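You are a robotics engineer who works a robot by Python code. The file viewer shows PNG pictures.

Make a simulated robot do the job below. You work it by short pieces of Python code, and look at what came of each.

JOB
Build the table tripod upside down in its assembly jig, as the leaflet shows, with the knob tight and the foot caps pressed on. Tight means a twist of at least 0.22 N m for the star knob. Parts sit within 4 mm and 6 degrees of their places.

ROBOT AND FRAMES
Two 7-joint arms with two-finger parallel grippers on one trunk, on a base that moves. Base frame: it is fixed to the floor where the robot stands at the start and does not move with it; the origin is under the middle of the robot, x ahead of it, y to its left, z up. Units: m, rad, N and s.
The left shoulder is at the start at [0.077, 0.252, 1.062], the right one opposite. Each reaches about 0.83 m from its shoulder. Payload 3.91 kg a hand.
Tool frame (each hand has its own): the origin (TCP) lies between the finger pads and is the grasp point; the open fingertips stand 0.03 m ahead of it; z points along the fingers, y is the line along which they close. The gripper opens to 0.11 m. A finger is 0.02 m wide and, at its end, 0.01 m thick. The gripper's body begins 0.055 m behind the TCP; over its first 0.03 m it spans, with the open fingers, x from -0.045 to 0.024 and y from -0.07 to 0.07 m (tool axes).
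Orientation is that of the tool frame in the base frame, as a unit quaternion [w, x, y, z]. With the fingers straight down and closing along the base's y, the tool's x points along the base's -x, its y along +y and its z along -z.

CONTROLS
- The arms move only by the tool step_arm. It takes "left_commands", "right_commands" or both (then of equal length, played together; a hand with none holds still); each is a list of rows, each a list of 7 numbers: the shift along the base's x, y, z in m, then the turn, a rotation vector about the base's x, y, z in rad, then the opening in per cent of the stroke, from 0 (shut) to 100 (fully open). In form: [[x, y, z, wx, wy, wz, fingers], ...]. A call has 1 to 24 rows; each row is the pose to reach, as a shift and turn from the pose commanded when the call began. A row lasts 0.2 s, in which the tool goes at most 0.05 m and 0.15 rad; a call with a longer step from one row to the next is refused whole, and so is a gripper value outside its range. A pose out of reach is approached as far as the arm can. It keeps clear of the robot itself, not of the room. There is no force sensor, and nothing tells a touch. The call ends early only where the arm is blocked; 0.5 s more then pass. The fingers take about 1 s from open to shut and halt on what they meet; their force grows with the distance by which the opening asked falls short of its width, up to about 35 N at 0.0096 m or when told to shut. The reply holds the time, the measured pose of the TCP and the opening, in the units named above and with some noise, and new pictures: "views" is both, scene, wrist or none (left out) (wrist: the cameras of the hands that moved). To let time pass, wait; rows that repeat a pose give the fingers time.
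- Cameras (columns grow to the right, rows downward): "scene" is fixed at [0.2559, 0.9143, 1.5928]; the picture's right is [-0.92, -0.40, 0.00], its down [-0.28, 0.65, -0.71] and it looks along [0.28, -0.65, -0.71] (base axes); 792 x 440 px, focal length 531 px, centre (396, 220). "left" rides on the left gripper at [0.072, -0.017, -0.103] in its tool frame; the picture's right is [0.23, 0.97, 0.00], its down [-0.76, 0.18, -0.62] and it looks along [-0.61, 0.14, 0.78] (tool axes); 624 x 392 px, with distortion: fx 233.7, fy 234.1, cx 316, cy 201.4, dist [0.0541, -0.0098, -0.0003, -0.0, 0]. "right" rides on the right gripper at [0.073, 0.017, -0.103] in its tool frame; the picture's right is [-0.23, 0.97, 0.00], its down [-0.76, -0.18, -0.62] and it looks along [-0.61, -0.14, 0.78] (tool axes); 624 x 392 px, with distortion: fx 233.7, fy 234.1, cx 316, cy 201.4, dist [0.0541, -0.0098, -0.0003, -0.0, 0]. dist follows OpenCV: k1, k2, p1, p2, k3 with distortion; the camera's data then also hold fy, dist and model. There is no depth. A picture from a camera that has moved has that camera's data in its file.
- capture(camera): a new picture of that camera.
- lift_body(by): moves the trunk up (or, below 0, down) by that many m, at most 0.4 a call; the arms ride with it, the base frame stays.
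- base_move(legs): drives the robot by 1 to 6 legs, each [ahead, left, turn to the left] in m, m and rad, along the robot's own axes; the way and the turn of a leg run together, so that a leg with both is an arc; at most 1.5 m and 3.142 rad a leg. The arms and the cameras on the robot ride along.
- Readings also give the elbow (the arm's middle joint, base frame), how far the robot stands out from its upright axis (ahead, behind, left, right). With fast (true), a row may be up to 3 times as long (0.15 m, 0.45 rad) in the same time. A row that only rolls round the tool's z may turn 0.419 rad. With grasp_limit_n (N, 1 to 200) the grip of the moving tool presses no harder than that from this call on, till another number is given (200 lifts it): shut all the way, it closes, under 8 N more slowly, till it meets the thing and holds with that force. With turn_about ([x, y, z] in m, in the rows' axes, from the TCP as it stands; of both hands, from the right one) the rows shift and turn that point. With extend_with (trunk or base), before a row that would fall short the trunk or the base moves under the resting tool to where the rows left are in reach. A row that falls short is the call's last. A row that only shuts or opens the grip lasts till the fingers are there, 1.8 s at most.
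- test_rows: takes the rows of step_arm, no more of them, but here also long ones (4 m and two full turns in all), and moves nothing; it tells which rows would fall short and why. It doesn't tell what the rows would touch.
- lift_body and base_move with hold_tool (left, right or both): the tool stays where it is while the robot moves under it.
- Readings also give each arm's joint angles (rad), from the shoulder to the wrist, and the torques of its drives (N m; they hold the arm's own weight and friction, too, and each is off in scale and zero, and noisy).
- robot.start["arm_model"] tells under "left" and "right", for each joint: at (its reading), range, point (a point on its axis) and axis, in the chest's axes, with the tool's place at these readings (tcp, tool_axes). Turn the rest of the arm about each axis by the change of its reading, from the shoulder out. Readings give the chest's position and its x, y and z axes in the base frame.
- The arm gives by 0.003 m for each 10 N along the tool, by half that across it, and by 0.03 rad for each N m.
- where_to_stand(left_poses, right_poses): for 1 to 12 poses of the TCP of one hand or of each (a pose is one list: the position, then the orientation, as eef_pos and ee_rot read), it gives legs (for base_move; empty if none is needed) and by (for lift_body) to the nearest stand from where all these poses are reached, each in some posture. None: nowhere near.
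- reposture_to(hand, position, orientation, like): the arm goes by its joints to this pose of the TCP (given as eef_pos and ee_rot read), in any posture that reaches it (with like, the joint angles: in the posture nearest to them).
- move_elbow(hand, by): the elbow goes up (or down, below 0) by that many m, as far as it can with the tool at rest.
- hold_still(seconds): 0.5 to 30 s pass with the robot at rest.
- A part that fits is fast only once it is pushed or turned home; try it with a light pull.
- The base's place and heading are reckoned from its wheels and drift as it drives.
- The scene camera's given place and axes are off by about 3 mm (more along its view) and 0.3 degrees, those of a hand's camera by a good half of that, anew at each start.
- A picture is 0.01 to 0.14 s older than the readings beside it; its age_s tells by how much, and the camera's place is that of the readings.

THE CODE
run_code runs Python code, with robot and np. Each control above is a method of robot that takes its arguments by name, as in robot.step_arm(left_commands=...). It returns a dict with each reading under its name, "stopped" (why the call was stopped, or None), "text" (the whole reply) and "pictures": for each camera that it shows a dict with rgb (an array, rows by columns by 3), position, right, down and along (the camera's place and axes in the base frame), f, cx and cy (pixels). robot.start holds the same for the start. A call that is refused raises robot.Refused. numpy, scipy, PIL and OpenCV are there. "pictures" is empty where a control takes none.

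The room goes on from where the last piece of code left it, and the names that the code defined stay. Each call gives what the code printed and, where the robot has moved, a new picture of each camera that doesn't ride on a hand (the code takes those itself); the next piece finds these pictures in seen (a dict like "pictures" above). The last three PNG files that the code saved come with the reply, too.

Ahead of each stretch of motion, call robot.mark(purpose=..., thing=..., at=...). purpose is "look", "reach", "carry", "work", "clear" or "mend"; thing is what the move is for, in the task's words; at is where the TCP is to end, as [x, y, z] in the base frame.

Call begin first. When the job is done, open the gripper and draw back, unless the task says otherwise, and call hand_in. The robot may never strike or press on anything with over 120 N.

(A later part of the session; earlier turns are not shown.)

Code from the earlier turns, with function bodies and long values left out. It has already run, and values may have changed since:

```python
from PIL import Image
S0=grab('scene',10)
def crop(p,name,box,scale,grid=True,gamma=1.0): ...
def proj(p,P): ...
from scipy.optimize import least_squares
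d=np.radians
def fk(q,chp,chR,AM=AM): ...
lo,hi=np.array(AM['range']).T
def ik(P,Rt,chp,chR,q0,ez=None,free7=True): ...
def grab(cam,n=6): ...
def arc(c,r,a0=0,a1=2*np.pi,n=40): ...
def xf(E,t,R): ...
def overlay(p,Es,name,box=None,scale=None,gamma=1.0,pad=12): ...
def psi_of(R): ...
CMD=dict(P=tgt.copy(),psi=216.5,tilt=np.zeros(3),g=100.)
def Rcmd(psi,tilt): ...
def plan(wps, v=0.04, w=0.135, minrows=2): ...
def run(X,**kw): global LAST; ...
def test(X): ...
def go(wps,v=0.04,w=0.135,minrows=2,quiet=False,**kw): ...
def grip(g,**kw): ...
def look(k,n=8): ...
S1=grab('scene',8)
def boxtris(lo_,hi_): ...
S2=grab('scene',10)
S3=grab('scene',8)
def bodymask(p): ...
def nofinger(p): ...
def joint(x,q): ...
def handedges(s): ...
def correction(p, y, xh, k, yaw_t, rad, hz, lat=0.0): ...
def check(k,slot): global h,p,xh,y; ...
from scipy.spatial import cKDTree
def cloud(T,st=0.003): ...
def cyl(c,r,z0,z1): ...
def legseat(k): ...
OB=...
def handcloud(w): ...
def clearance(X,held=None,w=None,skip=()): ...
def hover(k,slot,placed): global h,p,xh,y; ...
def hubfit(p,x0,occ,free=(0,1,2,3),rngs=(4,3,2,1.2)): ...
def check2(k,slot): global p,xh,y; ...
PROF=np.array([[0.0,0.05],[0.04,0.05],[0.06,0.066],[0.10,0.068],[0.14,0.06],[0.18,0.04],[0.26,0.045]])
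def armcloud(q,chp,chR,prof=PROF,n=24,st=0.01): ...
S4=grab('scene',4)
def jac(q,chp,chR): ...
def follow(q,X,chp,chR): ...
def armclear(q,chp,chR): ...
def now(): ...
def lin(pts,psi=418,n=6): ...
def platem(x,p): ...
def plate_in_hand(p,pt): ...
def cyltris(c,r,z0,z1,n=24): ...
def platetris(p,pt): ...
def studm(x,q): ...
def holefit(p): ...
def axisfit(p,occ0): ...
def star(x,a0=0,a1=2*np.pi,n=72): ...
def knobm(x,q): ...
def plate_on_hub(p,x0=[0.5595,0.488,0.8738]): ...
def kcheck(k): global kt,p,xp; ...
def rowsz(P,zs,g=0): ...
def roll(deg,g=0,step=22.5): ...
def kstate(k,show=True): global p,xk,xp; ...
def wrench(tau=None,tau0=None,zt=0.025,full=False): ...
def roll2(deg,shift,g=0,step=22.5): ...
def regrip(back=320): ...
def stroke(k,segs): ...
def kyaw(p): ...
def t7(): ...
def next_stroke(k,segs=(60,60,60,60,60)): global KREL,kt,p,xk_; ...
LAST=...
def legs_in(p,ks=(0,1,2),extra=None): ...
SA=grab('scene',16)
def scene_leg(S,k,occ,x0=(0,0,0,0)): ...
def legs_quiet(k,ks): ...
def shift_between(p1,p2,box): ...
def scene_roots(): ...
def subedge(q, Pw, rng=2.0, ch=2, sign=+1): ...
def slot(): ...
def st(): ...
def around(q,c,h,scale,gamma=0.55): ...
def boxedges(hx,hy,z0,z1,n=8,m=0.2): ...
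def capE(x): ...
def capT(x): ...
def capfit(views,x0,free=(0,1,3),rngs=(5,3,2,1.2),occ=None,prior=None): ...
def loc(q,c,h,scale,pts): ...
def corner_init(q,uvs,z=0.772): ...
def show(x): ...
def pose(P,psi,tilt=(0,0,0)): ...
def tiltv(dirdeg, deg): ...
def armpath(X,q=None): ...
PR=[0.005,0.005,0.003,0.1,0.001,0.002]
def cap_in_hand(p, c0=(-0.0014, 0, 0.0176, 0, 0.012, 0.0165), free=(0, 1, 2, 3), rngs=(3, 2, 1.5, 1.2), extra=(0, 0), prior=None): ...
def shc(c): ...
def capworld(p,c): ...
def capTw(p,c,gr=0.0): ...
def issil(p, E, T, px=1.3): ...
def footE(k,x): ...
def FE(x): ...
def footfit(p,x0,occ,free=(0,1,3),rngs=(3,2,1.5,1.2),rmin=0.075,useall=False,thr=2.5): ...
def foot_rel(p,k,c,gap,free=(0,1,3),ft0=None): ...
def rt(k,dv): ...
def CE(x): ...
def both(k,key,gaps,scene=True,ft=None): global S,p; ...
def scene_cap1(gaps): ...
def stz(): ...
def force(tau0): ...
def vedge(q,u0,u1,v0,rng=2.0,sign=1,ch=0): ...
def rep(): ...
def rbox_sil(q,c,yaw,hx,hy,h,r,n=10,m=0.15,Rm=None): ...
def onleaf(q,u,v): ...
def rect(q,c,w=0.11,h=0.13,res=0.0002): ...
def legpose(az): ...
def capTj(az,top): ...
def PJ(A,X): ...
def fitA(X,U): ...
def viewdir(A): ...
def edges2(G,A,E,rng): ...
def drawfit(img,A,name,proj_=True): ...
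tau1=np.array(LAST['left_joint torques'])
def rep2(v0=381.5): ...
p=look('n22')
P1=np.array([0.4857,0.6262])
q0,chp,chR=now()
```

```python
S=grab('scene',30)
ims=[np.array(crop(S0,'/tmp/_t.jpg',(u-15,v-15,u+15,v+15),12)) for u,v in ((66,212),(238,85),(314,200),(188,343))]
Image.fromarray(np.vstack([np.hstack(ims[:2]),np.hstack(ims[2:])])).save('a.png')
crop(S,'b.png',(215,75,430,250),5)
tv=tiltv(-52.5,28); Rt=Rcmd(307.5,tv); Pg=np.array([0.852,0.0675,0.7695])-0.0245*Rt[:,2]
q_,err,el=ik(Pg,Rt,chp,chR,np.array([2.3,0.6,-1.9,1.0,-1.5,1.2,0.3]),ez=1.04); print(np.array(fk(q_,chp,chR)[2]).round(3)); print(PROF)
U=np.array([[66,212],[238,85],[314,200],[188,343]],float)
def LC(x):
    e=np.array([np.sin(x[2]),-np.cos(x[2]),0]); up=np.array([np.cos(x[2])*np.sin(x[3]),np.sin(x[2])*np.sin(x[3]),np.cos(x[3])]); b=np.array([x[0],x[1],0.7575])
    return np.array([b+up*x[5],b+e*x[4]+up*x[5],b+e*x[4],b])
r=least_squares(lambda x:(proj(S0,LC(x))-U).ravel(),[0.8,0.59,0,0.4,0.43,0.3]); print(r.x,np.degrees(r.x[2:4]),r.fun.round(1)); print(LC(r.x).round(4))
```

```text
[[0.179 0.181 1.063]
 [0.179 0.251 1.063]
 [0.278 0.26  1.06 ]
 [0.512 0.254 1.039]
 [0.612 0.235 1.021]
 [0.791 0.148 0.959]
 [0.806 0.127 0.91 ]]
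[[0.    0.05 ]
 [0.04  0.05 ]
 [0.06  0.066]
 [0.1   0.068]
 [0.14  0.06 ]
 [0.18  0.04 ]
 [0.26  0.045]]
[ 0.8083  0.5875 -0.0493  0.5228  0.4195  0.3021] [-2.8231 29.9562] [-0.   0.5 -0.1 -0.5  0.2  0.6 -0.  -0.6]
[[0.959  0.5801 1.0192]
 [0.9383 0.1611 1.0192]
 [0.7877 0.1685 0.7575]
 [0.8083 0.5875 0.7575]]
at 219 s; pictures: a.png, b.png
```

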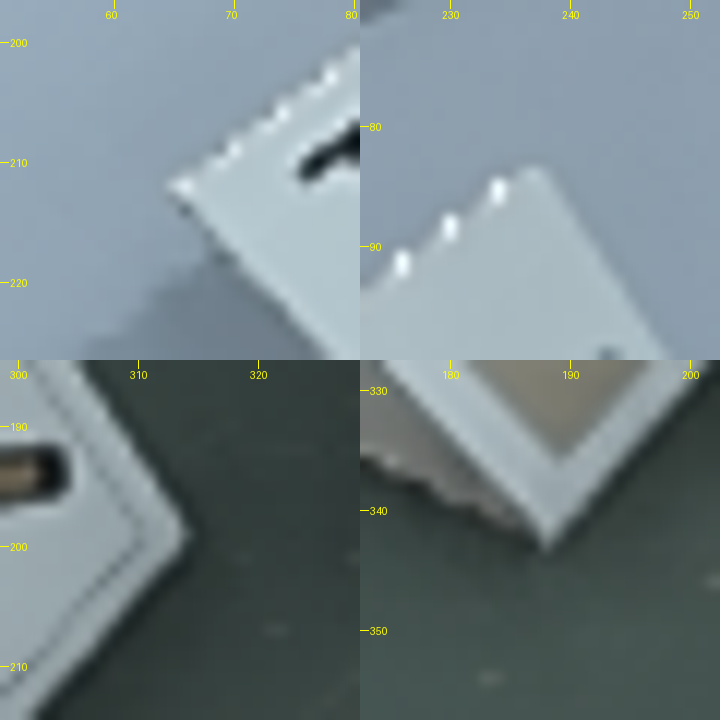

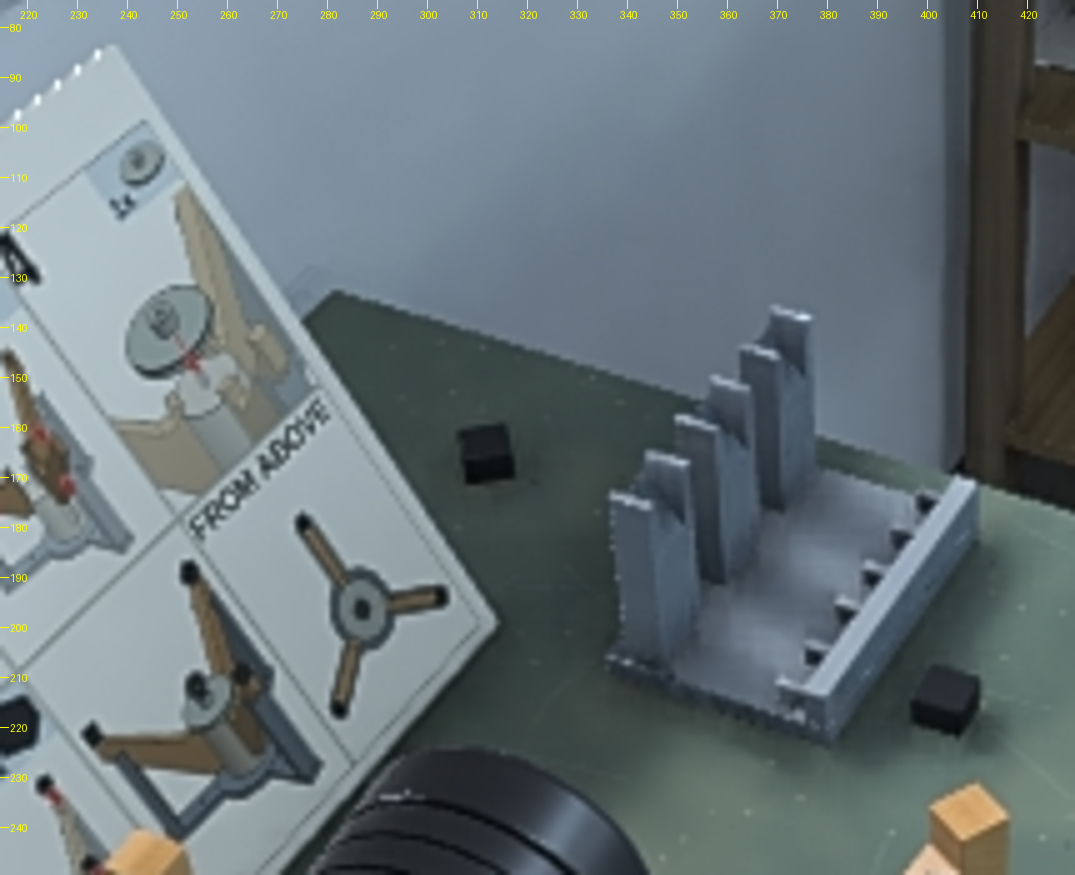

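```python
C4=LC(r.x); OB['leaflet']=cloud(np.array([[C4[0],C4[1],C4[2]],[C4[0],C4[2],C4[3]]]),0.004)
def minclear(P,Rt,w=0.04,keys=('leaflet','rack')):
    W_=handcloud(w)@Rt.T+P; out={}
    for k in keys:
        dd,ii=cKDTree(OB[k]).query(W_); j=dd.argmin(); out[k]=(round(dd[j]*1000),(handcloud(w)[j]*1000).round(0).tolist())
    return out
for psi,td,tls in ((307.5,-52.5,(20,26,30,36)),(397.5,37.5,(20,30,35,40,45)),(217.5,37.5,(35,45)),(127.5,-52.5,(26,))):
    for tl in tls:
        Rt=Rcmd(psi,tiltv(td,tl)); Pg=np.array([0.852,0.0675,0.7695])-0.0245*Rt[:,2]
        q_,err,el=ik(Pg,Rt,chp,chR,np.array([2.3,0.6,-1.9,1.0,-1.5,1.2,0.3]),ez=1.04)
        print(psi,tl,'err %.4f'%err,q_.round(2),armclear(q_,chp,chR),minclear(Pg,Rt))
```

```text
307.5 20 err 0.0011 [ 2.   -0.1  -1.7   0.19 -1.26  1.12 -0.68] ('leaflet', 46, array([0.503, 0.187, 1.015])) {'leaflet': (1, [-54.0, -60.0, -88.0]), 'rack': (26, [-60.0, 60.0, -94.0])}
307.5 26 err 0.0000 [ 2.11  0.04 -2.14  0.53 -0.8   0.89 -0.63] ('leaflet', 44, array([0.512, 0.24 , 1.039])) {'leaflet': (0, [-30.0, -60.0, -98.0]), 'rack': (21, [-60.0, 60.0, -113.0])}
307.5 30 err 0.0000 [ 2.1   0.12 -2.05  0.66 -0.9   0.8  -0.59] ('leaflet', 45, array([0.512, 0.266, 1.039])) {'leaflet': (1, [-27.0, -60.0, -98.0]), 'rack': (12, [-60.0, 60.0, -117.0])}
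307.5 36 err 0.0000 [ 2.1   0.2  -2.03  0.79 -0.89  0.66 -0.61] ('leg2', 39, array([0.51 , 0.292, 1.039])) {'leaflet': (0, [-21.0, -60.0, -98.0]), 'rack': (1, [-60.0, 60.0, -126.0])}
397.5 20 err 0.0048 [ 1.99 -0.26 -1.76  0.19 -1.78  1.18  1.18] ('leaflet', 122, array([0.489, 0.137, 1.014])) {'leaflet': (29, [100.0, -45.0, -91.0]), 'rack': (23, [-60.0, -60.0, -99.0])}
397.5 30 err 0.0012 [ 2.03 -0.33 -2.42  0.2  -1.31  1.12  1.31] ('leaflet', 145, array([0.483, 0.125, 1.009])) {'leaflet': (52, [100.0, -45.0, -91.0]), 'rack': (4, [-60.0, -60.0, -110.0])}
397.5 35 err 0.0001 [ 2.07 -0.33 -2.57  0.32 -1.27  1.08  1.44] ('leg2', 157, array([0.486, 0.127, 1.019])) {'leaflet': (65, [100.0, -45.0, -91.0]), 'rack': (1, [-60.0, -47.0, -124.0])}
397.5 40 err 0.0000 [ 2.11 -0.32 -2.57  0.45 -1.41  1.06  1.59] ('leg2', 157, array([0.489, 0.131, 1.03 ])) {'leaflet': (73, [11.0, -39.0, 5.0]), 'rack': (1, [-60.0, -57.0, -133.0])}
397.5 45 err 0.0000 [ 2.12 -0.32 -2.57  0.52 -1.54  1.07  1.71] ('leg2', 158, array([0.489, 0.13 , 1.032])) {'leaflet': (74, [11.0, -39.0, 5.0]), 'rack': (1, [-51.0, -60.0, -138.0])}
217.5 35 err 0.0001 [ 2.07 -0.33 -2.57  0.32 -1.27  1.08 -1.71] ('leaflet', 157, array([0.486, 0.127, 1.019])) {'leaflet': (62, [-45.0, 70.0, -55.0]), 'rack': (14, [35.0, 60.0, -117.0])}
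217.5 45 err 0.0000 [ 2.11 -0.32 -2.57  0.52 -1.54  1.07 -1.43] ('leg2', 158, array([0.489, 0.13 , 1.032])) {'leaflet': (74, [-11.0, 39.0, 5.0]), 'rack': (1, [35.0, 47.0, -131.0])}
127.5 26 err 0.0000 [ 2.11  0.04 -2.15  0.53 -0.79  0.88  2.51] ('leaflet', 44, array([0.512, 0.239, 1.039])) {'leaflet': (1, [32.0, 60.0, -96.0]), 'rack': (1, [100.0, -45.0, -118.0])}
at 219 s; pictures: none, as the robot has not moved
```

```python
def bx(lo_,hi_):
    lo_=np.array(lo_);hi_=np.array(hi_); c_=(lo_+hi_)/2; h=(hi_-lo_)/2
    return xf(boxedges(h[0],h[1],-h[2],h[2],n=14,m=0.0),c_,np.eye(3))
HB=[bx([-0.045,-0.07,-0.085],[0.024,0.07,-0.055]),bx([-0.06,-0.06,-0.17],[0.035,0.06,-0.085]),bx([0.045,-0.045,-0.14],[0.1,0.01,-0.088])]
ims=[]
for q in (S,S2,S3,S4,S1,SA):
    c_=proj(q,(q['tcp']+q['R']@[0,0,-0.08])[None])[0].round().astype(int); box=(int(c_[0]-80),int(c_[1]-85),int(c_[0]+80),int(c_[1]+75))
    overlay(q,[xf(h,q['tcp']+[-0.001,0.002,0],q['R']) for h in HB],'/tmp/_o.jpg',box=box,scale=3.4,gamma=0.75); ims.append(np.array(Image.open('/tmp/_o.jpg')))
    print(psi_of(q['R']))
Image.fromarray(np.vstack([np.hstack(ims[:3]),np.hstack(ims[3:])])).save('a.png')
crop(S,'b.png',(400,150,792,440),3,gamma=0.7)
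```

```text
297.3253984895389
178.51072533301112
177.25033318589038
57.797443736326635
178.85366437595718
233.12982707113366
at 219 s; pictures: a.png, b.png
```

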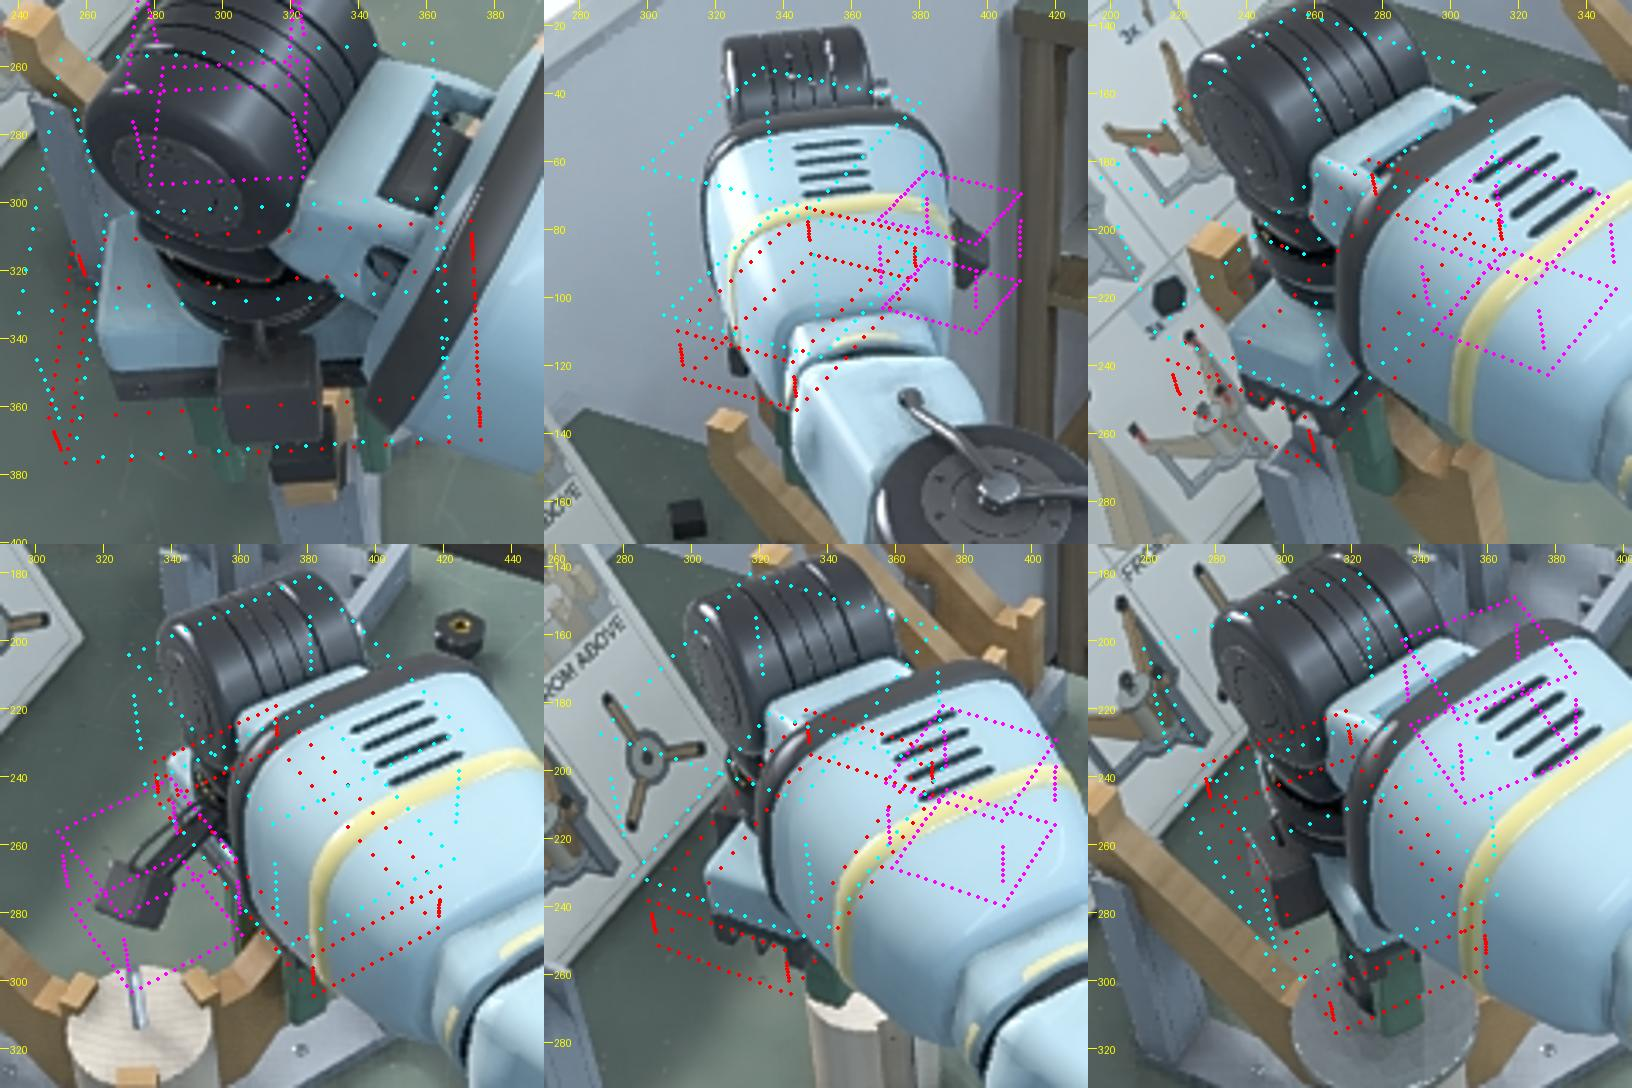

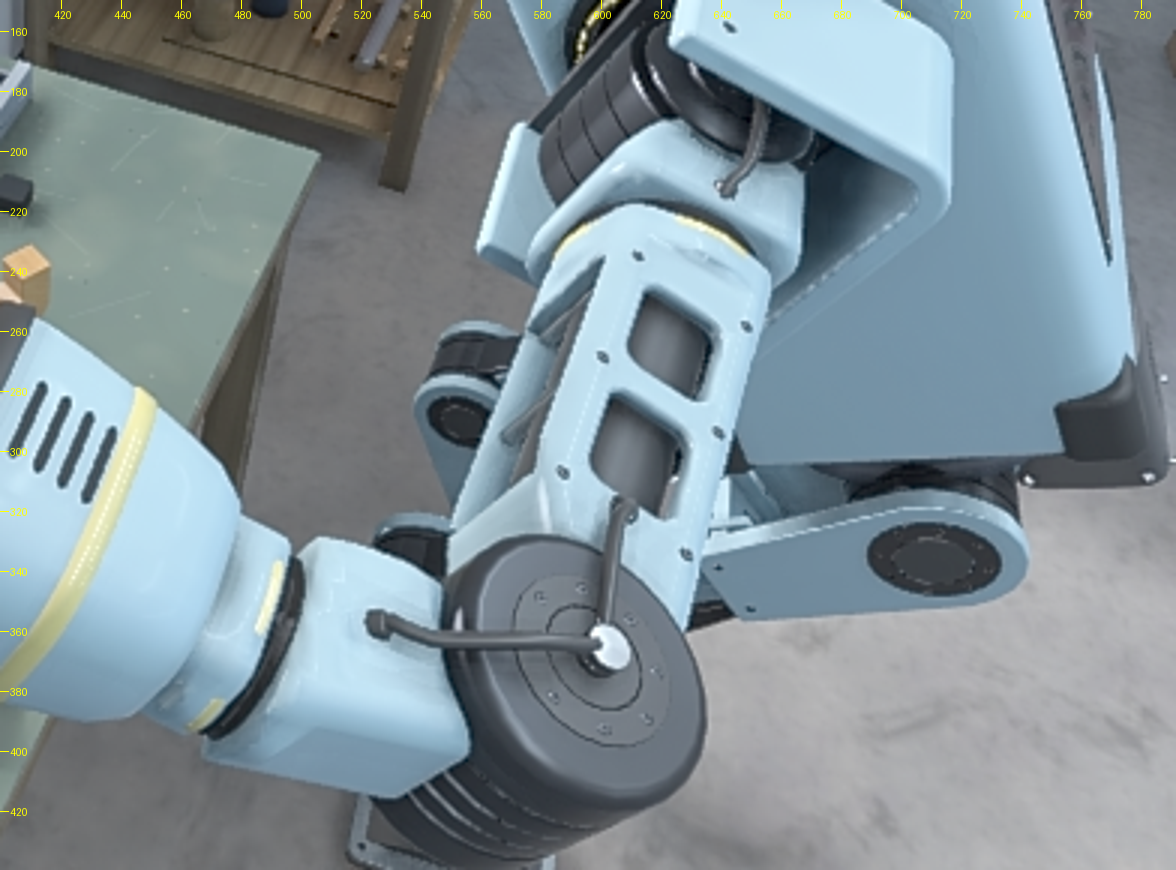

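```python
BOX=[([-0.024,-0.057,-0.098],[0.024,0.057,-0.055]),([-0.046,-0.019,-0.094],[-0.024,0.019,-0.055]),([0.057,-0.038,-0.132],[0.098,0.004,-0.093]),([0.02,-0.025,-0.132],[0.06,0.005,-0.10])]
def handcloud(w):
    T=[boxtris(*b) for b in BOX]+[cyltris([0,0],0.036,-0.16,-0.095)]
    for s in (1,-1):
        T+=[boxtris([-0.01,min(s*w/2,s*(w/2+0.01)),0.005],[0.01,max(s*w/2,s*(w/2+0.01)),0.03]),boxtris([-0.011,min(s*w/2,s*(w/2+0.019)),-0.055],[0.011,max(s*w/2,s*(w/2+0.019)),0.005])]
    return cloud(np.vstack(T),0.004)
HB=[np.vstack([bx(*b) for b in BOX[:2]]),np.vstack([arc([0,0,z],0.036,0,2*np.pi,24) for z in (-0.098,-0.16)]),np.vstack([bx(*b) for b in BOX[2:]])]
ims=[]
for q in (S,S2,S3,S4,S1,SA):
    c_=proj(q,(q['tcp']+q['R']@[0,0,-0.08])[None])[0].round().astype(int); box=(int(c_[0]-80),int(c_[1]-85),int(c_[0]+80),int(c_[1]+75))
    overlay(q,[xf(h,q['tcp']+[-0.001,0.002,0],q['R']) for h in HB],'/tmp/_o.jpg',box=box,scale=3.4,gamma=0.75); ims.append(np.array(Image.open('/tmp/_o.jpg')))
Image.fromarray(np.vstack([np.hstack(ims[:3]),np.hstack(ims[3:])])).save('a.png')
for psi,td,tls in ((307.5,-52.5,(10,20,26,30)),(397.5,37.5,(20,30,35,40)),(217.5,37.5,(30,35,40))):
    for tl in tls:
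        Rt=Rcmd(psi,tiltv(td,tl)); Pg=np.array([0.852,0.0675,0.7695])-0.0245*Rt[:,2]
        q_,err,el=ik(Pg,Rt,chp,chR,np.array([2.3,0.6,-1.9,1.0,-1.5,1.2,0.3]),ez=1.04)
        C_,B_,pts=armcloud(q_,chp,chR); rk=cKDTree(OB['rack']).query(np.vstack([C_,B_]))[0].min()
        print(psi,tl,'err %.4f'%err,q_.round(2),armclear(q_,chp,chR),'arm-rack',round(rk*1000),minclear(Pg,Rt))
```

```text
307.5 10 err 0.0074 [ 2.   -0.14 -1.61  0.19 -1.49  1.16 -0.6 ] ('leaflet', 62, array([0.501, 0.175, 1.018])) arm-rack 64 {'leaflet': (28, [-24.0, -57.0, -98.0]), 'rack': (64, [-24.0, 57.0, -76.0])}
307.5 20 err 0.0011 [ 2.   -0.1  -1.7   0.19 -1.26  1.12 -0.68] ('leaflet', 46, array([0.503, 0.187, 1.015])) arm-rack 59 {'leaflet': (12, [-24.0, -57.0, -98.0]), 'rack': (52, [-24.0, 57.0, -88.0])}
307.5 26 err 0.0000 [ 2.11  0.04 -2.14  0.53 -0.8   0.89 -0.63] ('leaflet', 44, array([0.512, 0.24 , 1.039])) arm-rack 60 {'leaflet': (4, [-24.0, -57.0, -98.0]), 'rack': (44, [-24.0, 57.0, -98.0])}
307.5 30 err 0.0000 [ 2.1   0.12 -2.05  0.66 -0.9   0.8  -0.59] ('leaflet', 45, array([0.512, 0.266, 1.039])) arm-rack 56 {'leaflet': (1, [-21.0, -57.0, -98.0]), 'rack': (38, [-24.0, 57.0, -98.0])}
397.5 20 err 0.0048 [ 1.99 -0.26 -1.76  0.19 -1.78  1.18  1.18] ('leaflet', 122, array([0.489, 0.137, 1.014])) arm-rack 57 {'leaflet': (35, [98.0, -38.0, -93.0]), 'rack': (51, [-24.0, -57.0, -94.0])}
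397.5 30 err 0.0012 [ 2.03 -0.33 -2.42  0.2  -1.31  1.12  1.31] ('leaflet', 145, array([0.483, 0.125, 1.009])) arm-rack 48 {'leaflet': (58, [98.0, -38.0, -93.0]), 'rack': (37, [-24.0, -57.0, -98.0])}
397.5 35 err 0.0001 [ 2.07 -0.33 -2.57  0.32 -1.27  1.08  1.44] ('leg2', 157, array([0.486, 0.127, 1.019])) arm-rack 45 {'leaflet': (70, [98.0, -38.0, -93.0]), 'rack': (30, [-24.0, -57.0, -98.0])}
397.5 40 err 0.0000 [ 2.11 -0.32 -2.57  0.45 -1.41  1.06  1.59] ('leg2', 157, array([0.489, 0.131, 1.03 ])) arm-rack 34 {'leaflet': (73, [11.0, -39.0, 5.0]), 'rack': (24, [-24.0, -57.0, -98.0])}
217.5 30 err 0.0012 [ 2.03 -0.33 -2.43  0.2  -1.29  1.12 -1.83] ('leaflet', 145, array([0.483, 0.125, 1.009])) arm-rack 49 {'leaflet': (71, [-11.0, 39.0, 5.0]), 'rack': (37, [24.0, 57.0, -98.0])}
217.5 35 err 0.0001 [ 2.07 -0.33 -2.57  0.32 -1.27  1.08 -1.71] ('leaflet', 157, array([0.486, 0.127, 1.019])) arm-rack 45 {'leaflet': (72, [-11.0, 39.0, 5.0]), 'rack': (30, [24.0, 57.0, -98.0])}
217.5 40 err 0.0000 [ 2.11 -0.32 -2.57  0.45 -1.41  1.06 -1.55] ('leg2', 157, array([0.489, 0.131, 1.03 ])) arm-rack 34 {'leaflet': (73, [-11.0, 39.0, 5.0]), 'rack': (24, [24.0, 57.0, -98.0])}
at 219 s; pictures: a.png
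```

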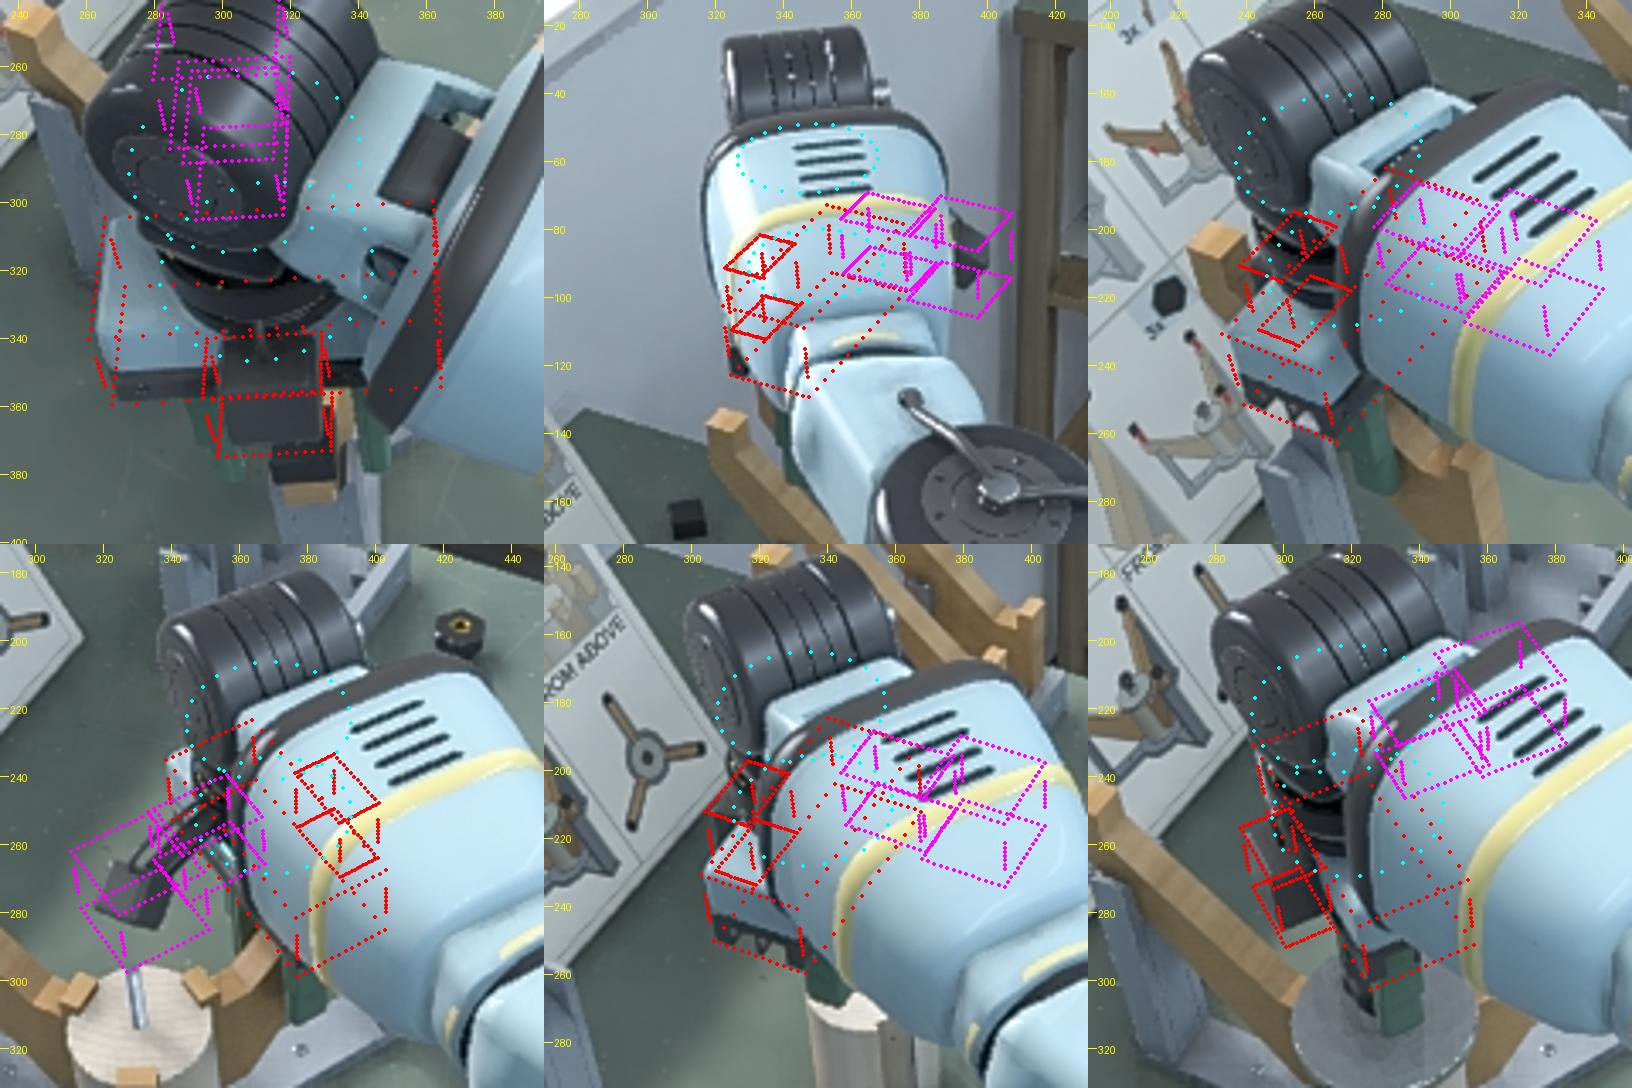

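```python
def armclear(q,chp,chR):
    C_,B_,pts=armcloud(q,chp,chR); A_=np.vstack([C_,B_]); ds={k:cKDTree(v).query(A_)[0].min() for k,v in OB.items() if k.startswith('leg') or k in('leaflet','rack')}; k=min(ds,key=ds.get); return k,round(ds[k]*1000),pts[3].round(3)
print(lo,hi)
for tl in (34,37,40):
    tv=tiltv(37.5,tl); Rt=Rcmd(217.5,tv); Pg=np.array([0.852,0.0675,0.7705])-0.0245*Rt[:,2]
    wps=[([0.488,0.622,1.015],None,40),([0.56,0.49,1.03],280,40,tiltv(45,8)),([0.72,0.24,0.98],243,40,tiltv(45,27)),([Pg[0]-0.004,Pg[1]+0.004,0.85],219,40,tv),(Pg,217.5,40,tv)]
    X=plan(wps); print(tl,Pg.round(4),test(X)[:300])
clearance(X); Q=armpath(X)
for psi,td in ((267.6,87.6),):
    Rt=Rcmd(psi,tiltv(td,40)); Pf=np.array([0.7155,0.482,0.957])-0.0245*Rt[:,2]
    for ez in (1.03,1.08,1.12):
        q_,err,el=ik(Pf,Rt,chp,chR,np.array([2.3,0.6,-1.9,1.0,-1.5,1.2,-1]),ez=ez); print(psi,Pf.round(4),'err %.4f'%err,q_.round(2),armclear(q_,chp,chR),minclear(Pf,Rt,0.024,('leg0','post0','knob','leaflet')))
```

```text
[-1.1519 -0.4014 -2.5656  0.0349 -2.8623 -2.0071 -3.002 ] [2.9671 2.5656 2.5656 2.5133 2.8623 2.0071 3.002 ]
34 [0.8411 0.0592 0.7908] left hand would fall short: row 22 (row 22: the arm would meet the robot's body; short by 0.003 m and 0.0 rad; the last pose is in reach with the trunk moved by -0.05 m; with extend_with the robot looks for a place from which the rows are in reach)
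37 [0.8403 0.0585 0.7901] every row is in reach
40 [0.8395 0.0579 0.7893] every row is in reach
22 rows
   ('hand', 'leg1') [(0, 21)]
   ('hand', 'legcap1') [(0, 14)]
   ('hand', 'rack') [(20, 25), (21, 24)]
   ('hand', 'cap2') [(20, 10), (21, 10)]
   0 [  0.486   0.625   1.002 297.1  ] ('legcap1', 139, array([0.204, 0.585, 1.074])) [ 2.49  1.58 -1.53  1.54 -1.59  1.97 -1.13]
   3 [  0.535   0.534   1.029 286.027] ('legcap1', 163, array([0.247, 0.577, 1.091])) [ 2.5   1.44 -1.51  1.72 -1.54  1.94 -1.02]
   6 [  0.594   0.434   1.027 272.063] ('legcap1', 161, array([0.314, 0.553, 1.112])) [ 2.47  1.22 -1.53  1.81 -1.58  1.85 -0.97]
   9 [  0.655   0.339   1.009 257.606] ('legcap1', 149, array([0.393, 0.501, 1.126])) [ 2.42  0.93 -1.58  1.77 -1.7   1.78 -1.  ]
   12 [  0.717   0.245   0.982 243.698] ('leg2', 112, array([0.46 , 0.421, 1.128])) [ 2.37  0.62 -1.65  1.59 -1.84  1.71 -1.1 ]
   15 [  0.775   0.153   0.943 231.674] ('leg2', 93, array([0.501, 0.324, 1.113])) [ 2.3   0.31 -1.72  1.31 -1.97  1.6  -1.25]
   18 [  0.827   0.074   0.879 221.178] ('leg2', 111, array([0.511, 0.211, 1.068])) [ 2.17 -0.03 -1.81  0.84 -2.08  1.42 -1.45]
   21 [  0.84    0.058   0.789 217.5  ] ('rack', 31, array([0.492, 0.149, 1.006])) [ 1.98 -0.22 -1.87  0.45 -2.13  1.23 -1.59]
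267.6 [0.7148 0.4663 0.9758] err 0.0000 [ 2.14  0.8  -1.4   1.32 -2.29  2.01 -1.3 ] ('leg2', 89, array([0.432, 0.469, 1.07 ])) {'leg0': (2, [6.0, -12.0, 30.0]), 'post0': (27, [10.0, 15.0, 30.0]), 'knob': (113, [8.0, 31.0, 5.0]), 'leaflet': (149, [24.0, -57.0, -56.0])}
267.6 [0.7148 0.4663 0.9758] err 0.0000 [ 2.19  0.81 -1.49  1.32 -2.23  1.98 -1.28] ('leg2', 97, array([0.431, 0.47 , 1.08 ])) {'leg0': (2, [6.0, -12.0, 30.0]), 'post0': (27, [10.0, 15.0, 30.0]), 'knob': (113, [8.0, 31.0, 5.0]), 'leaflet': (149, [24.0, -57.0, -56.0])}
267.6 [0.7148 0.4663 0.9758] err 0.0000 [ 2.39  0.79 -1.82  1.32 -2.02  1.85 -1.19] ('leg2', 129, array([0.427, 0.468, 1.12 ])) {'leg0': (2, [6.0, -12.0, 30.0]), 'post0': (27, [10.0, 15.0, 30.0]), 'knob': (113, [8.0, 31.0, 5.0]), 'leaflet': (149, [24.0, -57.0, -56.0])}
at 219 s; pictures: scene
```

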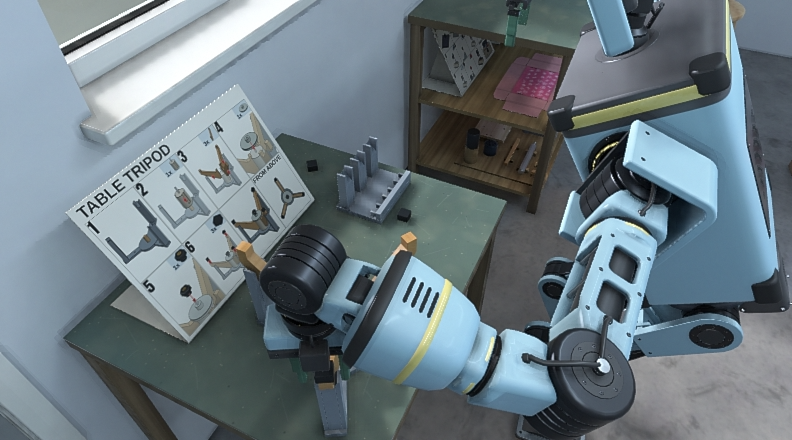

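```python
TL=39; tv=tiltv(37.5,TL); Rt=Rcmd(397.5,tv); Pg=np.array([0.852,0.0675,0.7705])-0.0245*Rt[:,2]; print(Pg)
wps=[([0.488,0.622,1.015],None,40),([0.56,0.49,1.03],318,40,tiltv(30,8)),([0.72,0.24,0.985],368,40,tiltv(35,27)),([Pg[0]-0.002,Pg[1]+0.002,0.865],395,40,tv),(Pg+[0,0,0.04],397.5,40,tv)]
X=plan(wps+[(Pg,397.5,40,tv)]); print(test(X)[:300]); clearance(X); Q=armpath(X)
Rt0=Rcmd(357.6,tiltv(-2.4,TL)); Pf=np.array([0.7155,0.482,0.957])-0.0245*Rt0[:,2]
for ez in (1.03,1.08,1.12):
    q_,err,el=ik(Pf,Rt0,chp,chR,np.array([2.3,0.6,-1.9,1.0,-1.5,1.2,0]),ez=ez); print(Pf.round(4),'err %.4f'%err,q_.round(2),armclear(q_,chp,chR),minclear(Pf,Rt0,0.024,('leg0','post0','knob','leaflet')))
```

```text
[0.8398 0.0581 0.7895]
every row is in reach
22 rows
   ('hand', 'leg1') [(0, 21)]
   ('hand', 'legcap1') [(0, 14)]
   ('hand', 'rack') [(20, 27), (21, 25)]
   ('hand', 'cap2') [(20, 11), (21, 10)]
   0 [  0.486   0.625   1.002 297.1  ] ('legcap1', 139, array([0.204, 0.585, 1.074])) [ 2.49  1.58 -1.53  1.54 -1.59  1.97 -1.13]
   3 [  0.536   0.532   1.029 310.783] ('legcap1', 163, array([0.245, 0.578, 1.091])) [ 2.51  1.45 -1.51  1.72 -1.53  1.92 -0.59]
   6 [  0.596   0.431   1.027 329.148] ('legcap1', 163, array([0.309, 0.556, 1.11 ])) [ 2.47  1.24 -1.53  1.82 -1.57  1.8   0.03]
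   9 [  0.658   0.334   1.01  349.641] ('legcap1', 147, array([0.386, 0.507, 1.124])) [ 2.42  0.96 -1.57  1.8  -1.7   1.71  0.62]
   12 [  0.721   0.239   0.985 368.219] ('leg2', 110, array([0.456, 0.428, 1.124])) [ 2.35  0.65 -1.61  1.63 -1.87  1.65  1.09]
   15 [  0.781   0.145   0.949 380.975] ('leg2', 86, array([0.503, 0.323, 1.106])) [ 2.27  0.31 -1.66  1.3  -2.02  1.59  1.35]
   18 [  0.833   0.066   0.883 392.739] ('leg2', 114, array([0.509, 0.197, 1.059])) [ 2.13 -0.07 -1.71  0.75 -2.15  1.43  1.48]
   21 [  0.84    0.058   0.79  397.5  ] ('rack', 30, array([0.491, 0.148, 1.002])) [ 1.96 -0.22 -1.76  0.43 -2.21  1.25  1.52]
[0.7001 0.4826 0.976 ] err 0.0000 [ 1.7   1.27 -0.85  1.69 -1.87  1.24  0.32] ('legcap1', 89, array([0.296, 0.563, 1.031])) {'leg0': (2, [-10.0, 12.0, 23.0]), 'post0': (27, [-10.0, 18.0, 30.0]), 'knob': (76, [-46.0, 0.0, -55.0]), 'leaflet': (167, [10.0, 21.0, 30.0])}
[0.7001 0.4826 0.976 ] err 0.0000 [ 2.3   1.33 -1.59  1.69 -1.74  1.06  0.37] ('legcap1', 106, array([0.286, 0.568, 1.08 ])) {'leg0': (2, [-10.0, 12.0, 23.0]), 'post0': (27, [-10.0, 18.0, 30.0]), 'knob': (76, [-46.0, 0.0, -55.0]), 'leaflet': (167, [10.0, 21.0, 30.0])}
[0.7001 0.4826 0.976 ] err 0.0000 [ 2.79  1.29 -2.19  1.69 -1.64  0.92  0.39] ('legcap1', 120, array([0.282, 0.564, 1.12 ])) {'leg0': (2, [-10.0, 12.0, 23.0]), 'post0': (27, [-10.0, 18.0, 30.0]), 'knob': (76, [-46.0, 0.0, -55.0]), 'leaflet': (167, [10.0, 21.0, 30.0])}
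at 219 s; pictures: scene
```

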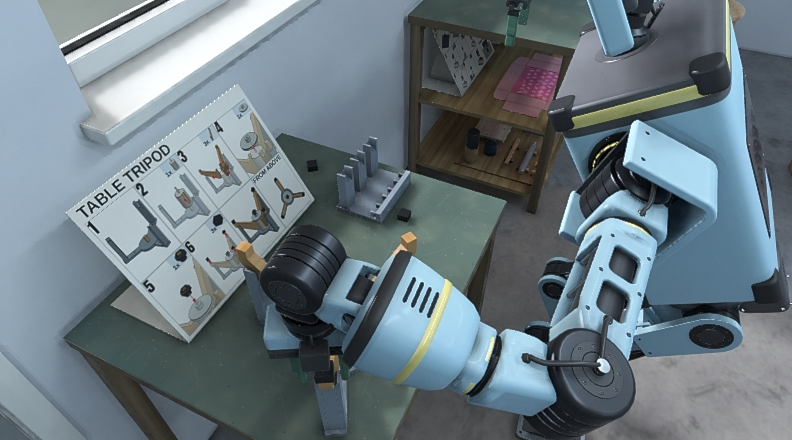

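```python
robot.mark(purpose='reach',thing='foot cap',at=Pg.tolist())
wps[0]=([0.4862,0.6255,1.012],None,40)
go(wps)
print(armclear(*now()))
p=look('o0'); pn=nofinger(p)
x3=capfit([pn],np.r_[0.852,0.0675,0.7745,d(37.5),0.012,0.017],free=(0,1,3,4),rngs=(8,5,2,1.2),prior=PR); print(show(x3),'rel',((x3[:3]-p['tcp'])*1000).round(1))
overlay(pn,capE(x3)[pn['csel']],'a.png',pad=50,gamma=0.6)
```

```text
time_s: 223.3
   left_eef_pos: [0.8387, 0.0589, 0.8271]
   left_ee_rot: [-0.108, 0.892, 0.303, 0.319]
   left_gripper_width: 0.0441
   left_joint angles: [2.044, -0.152, -1.763, 0.597, -2.173, 1.332, 1.557]
   left_joint torques: [22.25, -0.97, 4.26, 0.6, -0.53, 0.13, -0.11]
   left_elbow: [0.5012, 0.1734, 1.0217]
   left joints allow a turn about the tool's z of: [4.538, -1.571]
   chest position: [0.1618, -0.0003, 1.0715]
('rack', 64, array([0.502, 0.172, 1.025]))
o0 tcp [0.8398 0.0597 0.827 ] -cmd [ 0.0675  1.6311 -2.5895] rot err [ 0.0002 -0.0053  0.001 ] w 0.0441
([0.8491, 0.0671, 0.7745], np.float64(35.8), np.float64(24.25), np.float64(17.0)) rel [  9.2   7.4 -52.5]
at 223 s; pictures: scene, a.png
```

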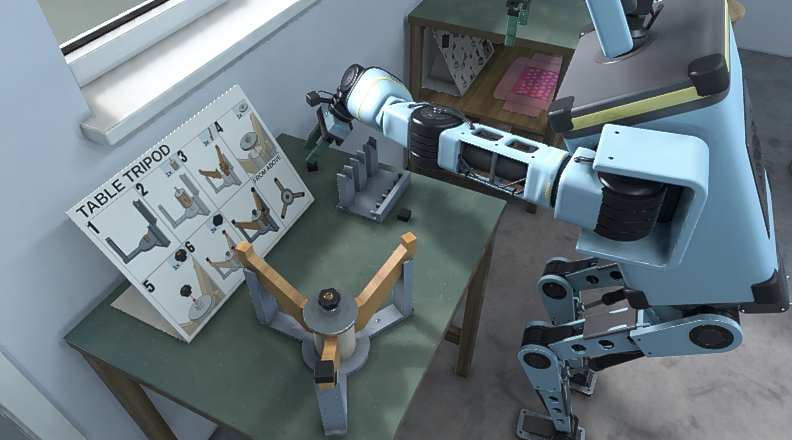

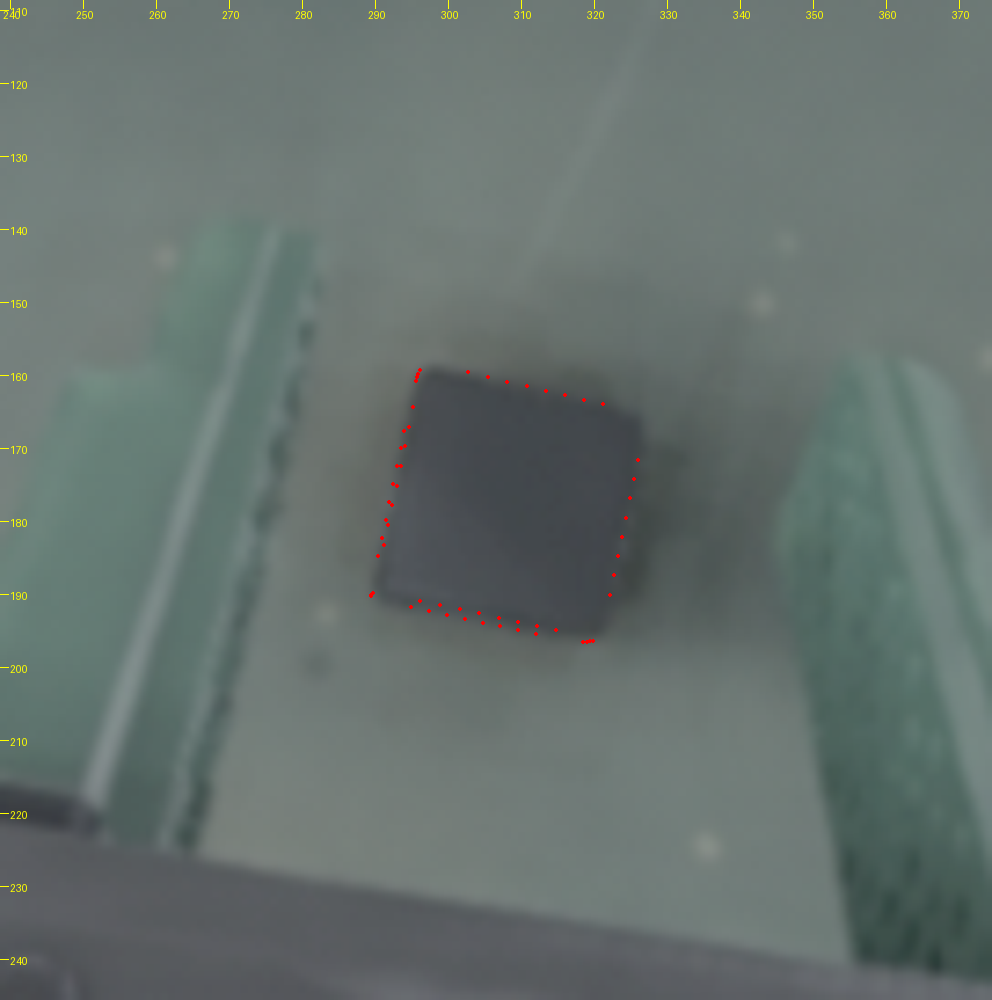

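```python
tv=tiltv(36.2,TL); Pg=np.array([0.8366,0.0562,0.7930])
robot.mark(purpose='reach',thing='foot cap',at=Pg.tolist())
go([(Pg+[0,0,0.015],396.3,36,tv),(Pg,396.2,32,tv)],v=0.025)
print(armclear(*now()))
p=look('o1'); pn=nofinger(p)
x3=capfit([pn],x3,free=(0,1,3,4),rngs=(6,4,2,1.2),prior=PR); print(show(x3),'rel',((x3[:3]-p['tcp'])*1000).round(1),'in tool',(p['R'].T@(x3[:3]-[0,0,0.005]-p['tcp'])*1000).round(1))
overlay(pn,capE(x3)[pn['csel']],'a.png',pad=30,gamma=0.6)
S=grab('scene',20); crop(S,'b.png',(280,80,400,200),8,gamma=0.6)
```

```text
time_s: 224.2
   left_eef_pos: [0.8359, 0.056, 0.7906]
   left_ee_rot: [-0.104, 0.895, 0.293, 0.32]
   left_gripper_width: 0.0352
   left_joint angles: [1.986, -0.171, -1.784, 0.56, -2.197, 1.271, 1.564]
   left_joint torques: [21.85, -0.6, 3.58, 0.72, -0.63, 0.06, -0.12]
   left_elbow: [0.4988, 0.1649, 1.0042]
   left joints allow a turn about the tool's z of: [4.538, -1.396]
   chest position: [0.1619, -0.0003, 1.0715]
('rack', 34, array([0.498, 0.166, 1.006]))
o1 tcp [0.8376 0.0566 0.7923] -cmd [ 1.0137  0.3762 -0.7358] rot err [ 0.0012 -0.0065  0.001 ] w 0.0352
([0.8488, 0.0666, 0.7745], np.float64(35.5), np.float64(24.05), np.float64(17.0)) rel [ 11.2  10.  -17.8] in tool [-2.9 -1.5 27.1]
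at 224 s; pictures: scene, a.png, b.png
```

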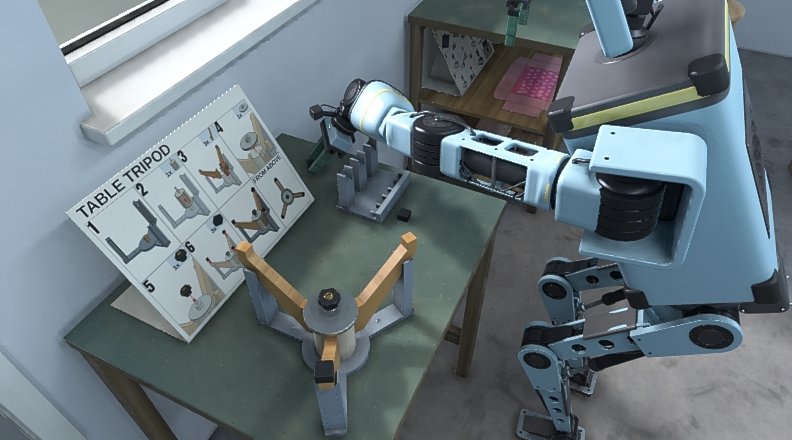

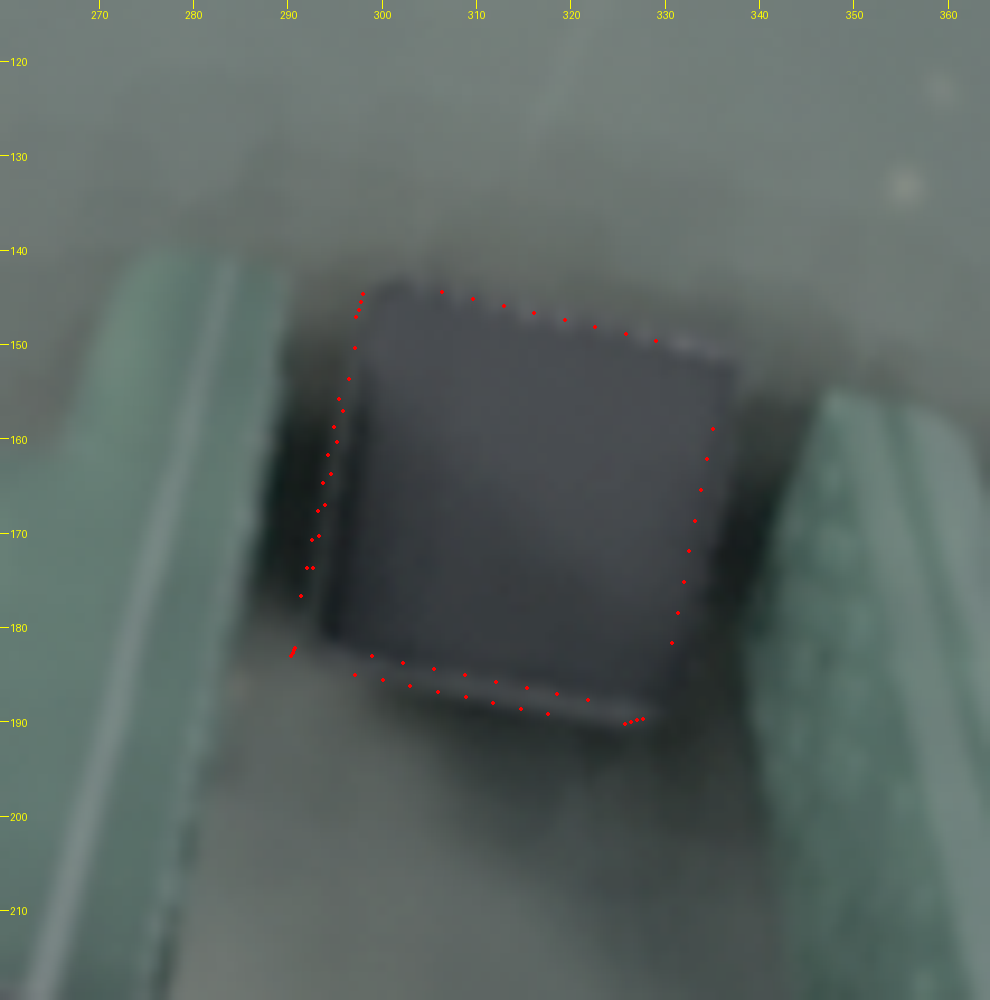

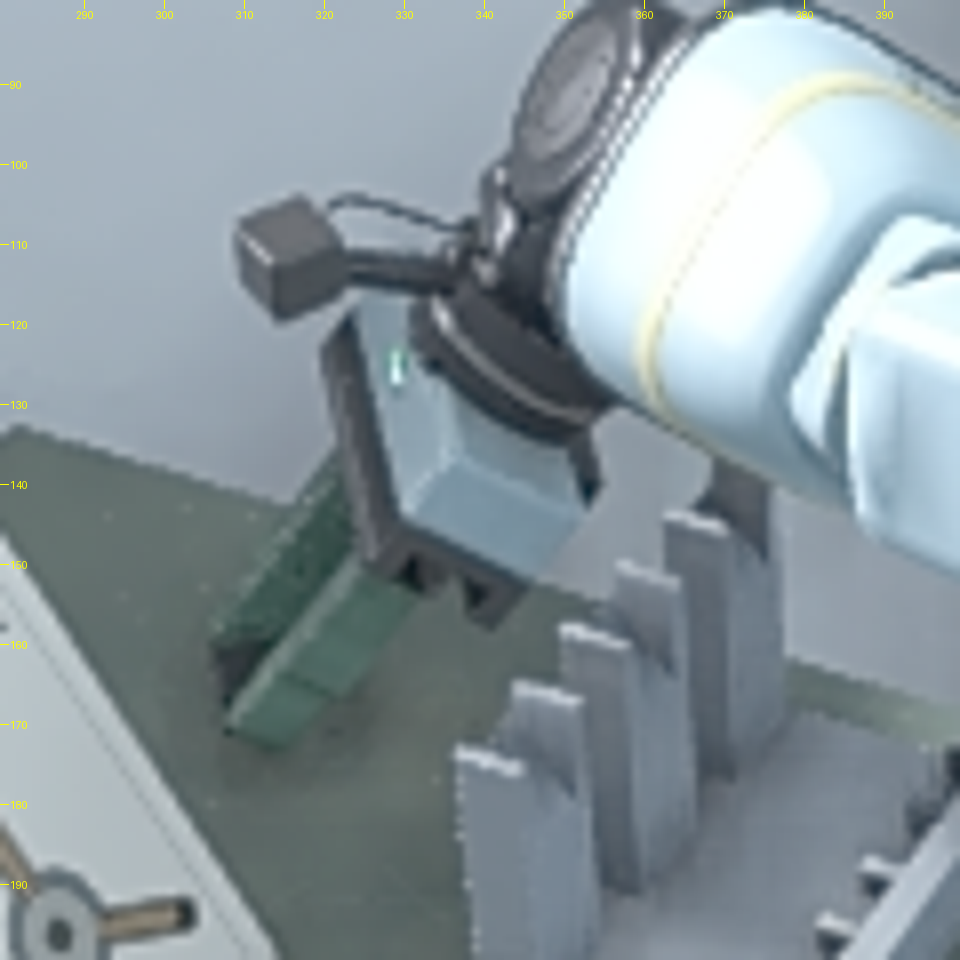

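```python
grip(0); pg3=look('o2'); zg3=LAST['left_eef_pos'][2]; print('z at grasp',zg3)
OB.pop('cap2',None)
Rt=Rcmd(CMD['psi'],CMD['tilt']); held=(cloud(capT(np.r_[0,0,0,d(36.2),0.0125,0.018]),0.003)+[0.0121,0.0089,-0.0156])@Rt
tv0=tiltv(-2.4,TL)
wps=[(Pg+[-0.001,0.002,0.045],396.2,0,tv),([0.80,0.13,0.94],388,0,tiltv(28,TL)),([0.715,0.34,1.012],368,0,tiltv(8,TL)),([0.674,0.4823,1.010],357.6,0,tv0)]
X=plan(wps); print(test(X)[:300]); clearance(X,held,0.024); Q=armpath(X)
crop(pg3,'a.png',(260,115,370,215),9,gamma=0.6)
```

```text
width 0.024
o2 tcp [0.8376 0.0569 0.7922] -cmd [ 1.018   0.664  -0.8344] rot err [ 0.0011 -0.0066  0.0008] w 0.024
z at grasp 0.7906
every row is in reach
16 rows
   ('hand', 'rack') [(0, 28)]
   ('held', 'leg0') [(14, 23), (15, 23)]
   0 [  0.836   0.057   0.814 396.2  ] ('rack', 52, array([0.501, 0.174, 1.019])) [ 2.02 -0.15 -1.77  0.61 -2.18  1.31  1.56]
   2 [  0.826   0.076   0.885 394.235] ('leg2', 96, array([0.513, 0.229, 1.063])) [ 2.16  0.02 -1.73  0.92 -2.14  1.43  1.58]
   4 [  0.802   0.125   0.936 388.533] ('leg2', 80, array([0.506, 0.31 , 1.097])) [ 2.26  0.27 -1.7   1.28 -2.11  1.48  1.55]
   6 [  0.775   0.186   0.972 382.218] ('leg2', 94, array([0.48 , 0.388, 1.116])) [ 2.33  0.51 -1.68  1.54 -2.08  1.47  1.45]
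   9 [  0.734   0.286   1.006 372.684] ('leg2', 134, array([0.41 , 0.486, 1.12 ])) [ 2.4   0.87 -1.64  1.79 -2.    1.38  1.18]
   11 [  0.709   0.357   1.012 366.637] ('leg2', 133, array([0.353, 0.533, 1.108])) [ 2.41  1.09 -1.62  1.85 -1.93  1.29  0.92]
   13 [  0.688   0.429   1.011 361.204] ('leg2', 148, array([0.299, 0.562, 1.094])) [ 2.42  1.28 -1.61  1.83 -1.81  1.21  0.62]
   15 [  0.674   0.482   1.01  357.6  ] ('legcap1', 128, array([0.267, 0.573, 1.085])) [ 2.41  1.39 -1.6   1.76 -1.71  1.16  0.37]
at 225 s; pictures: scene, a.png
```

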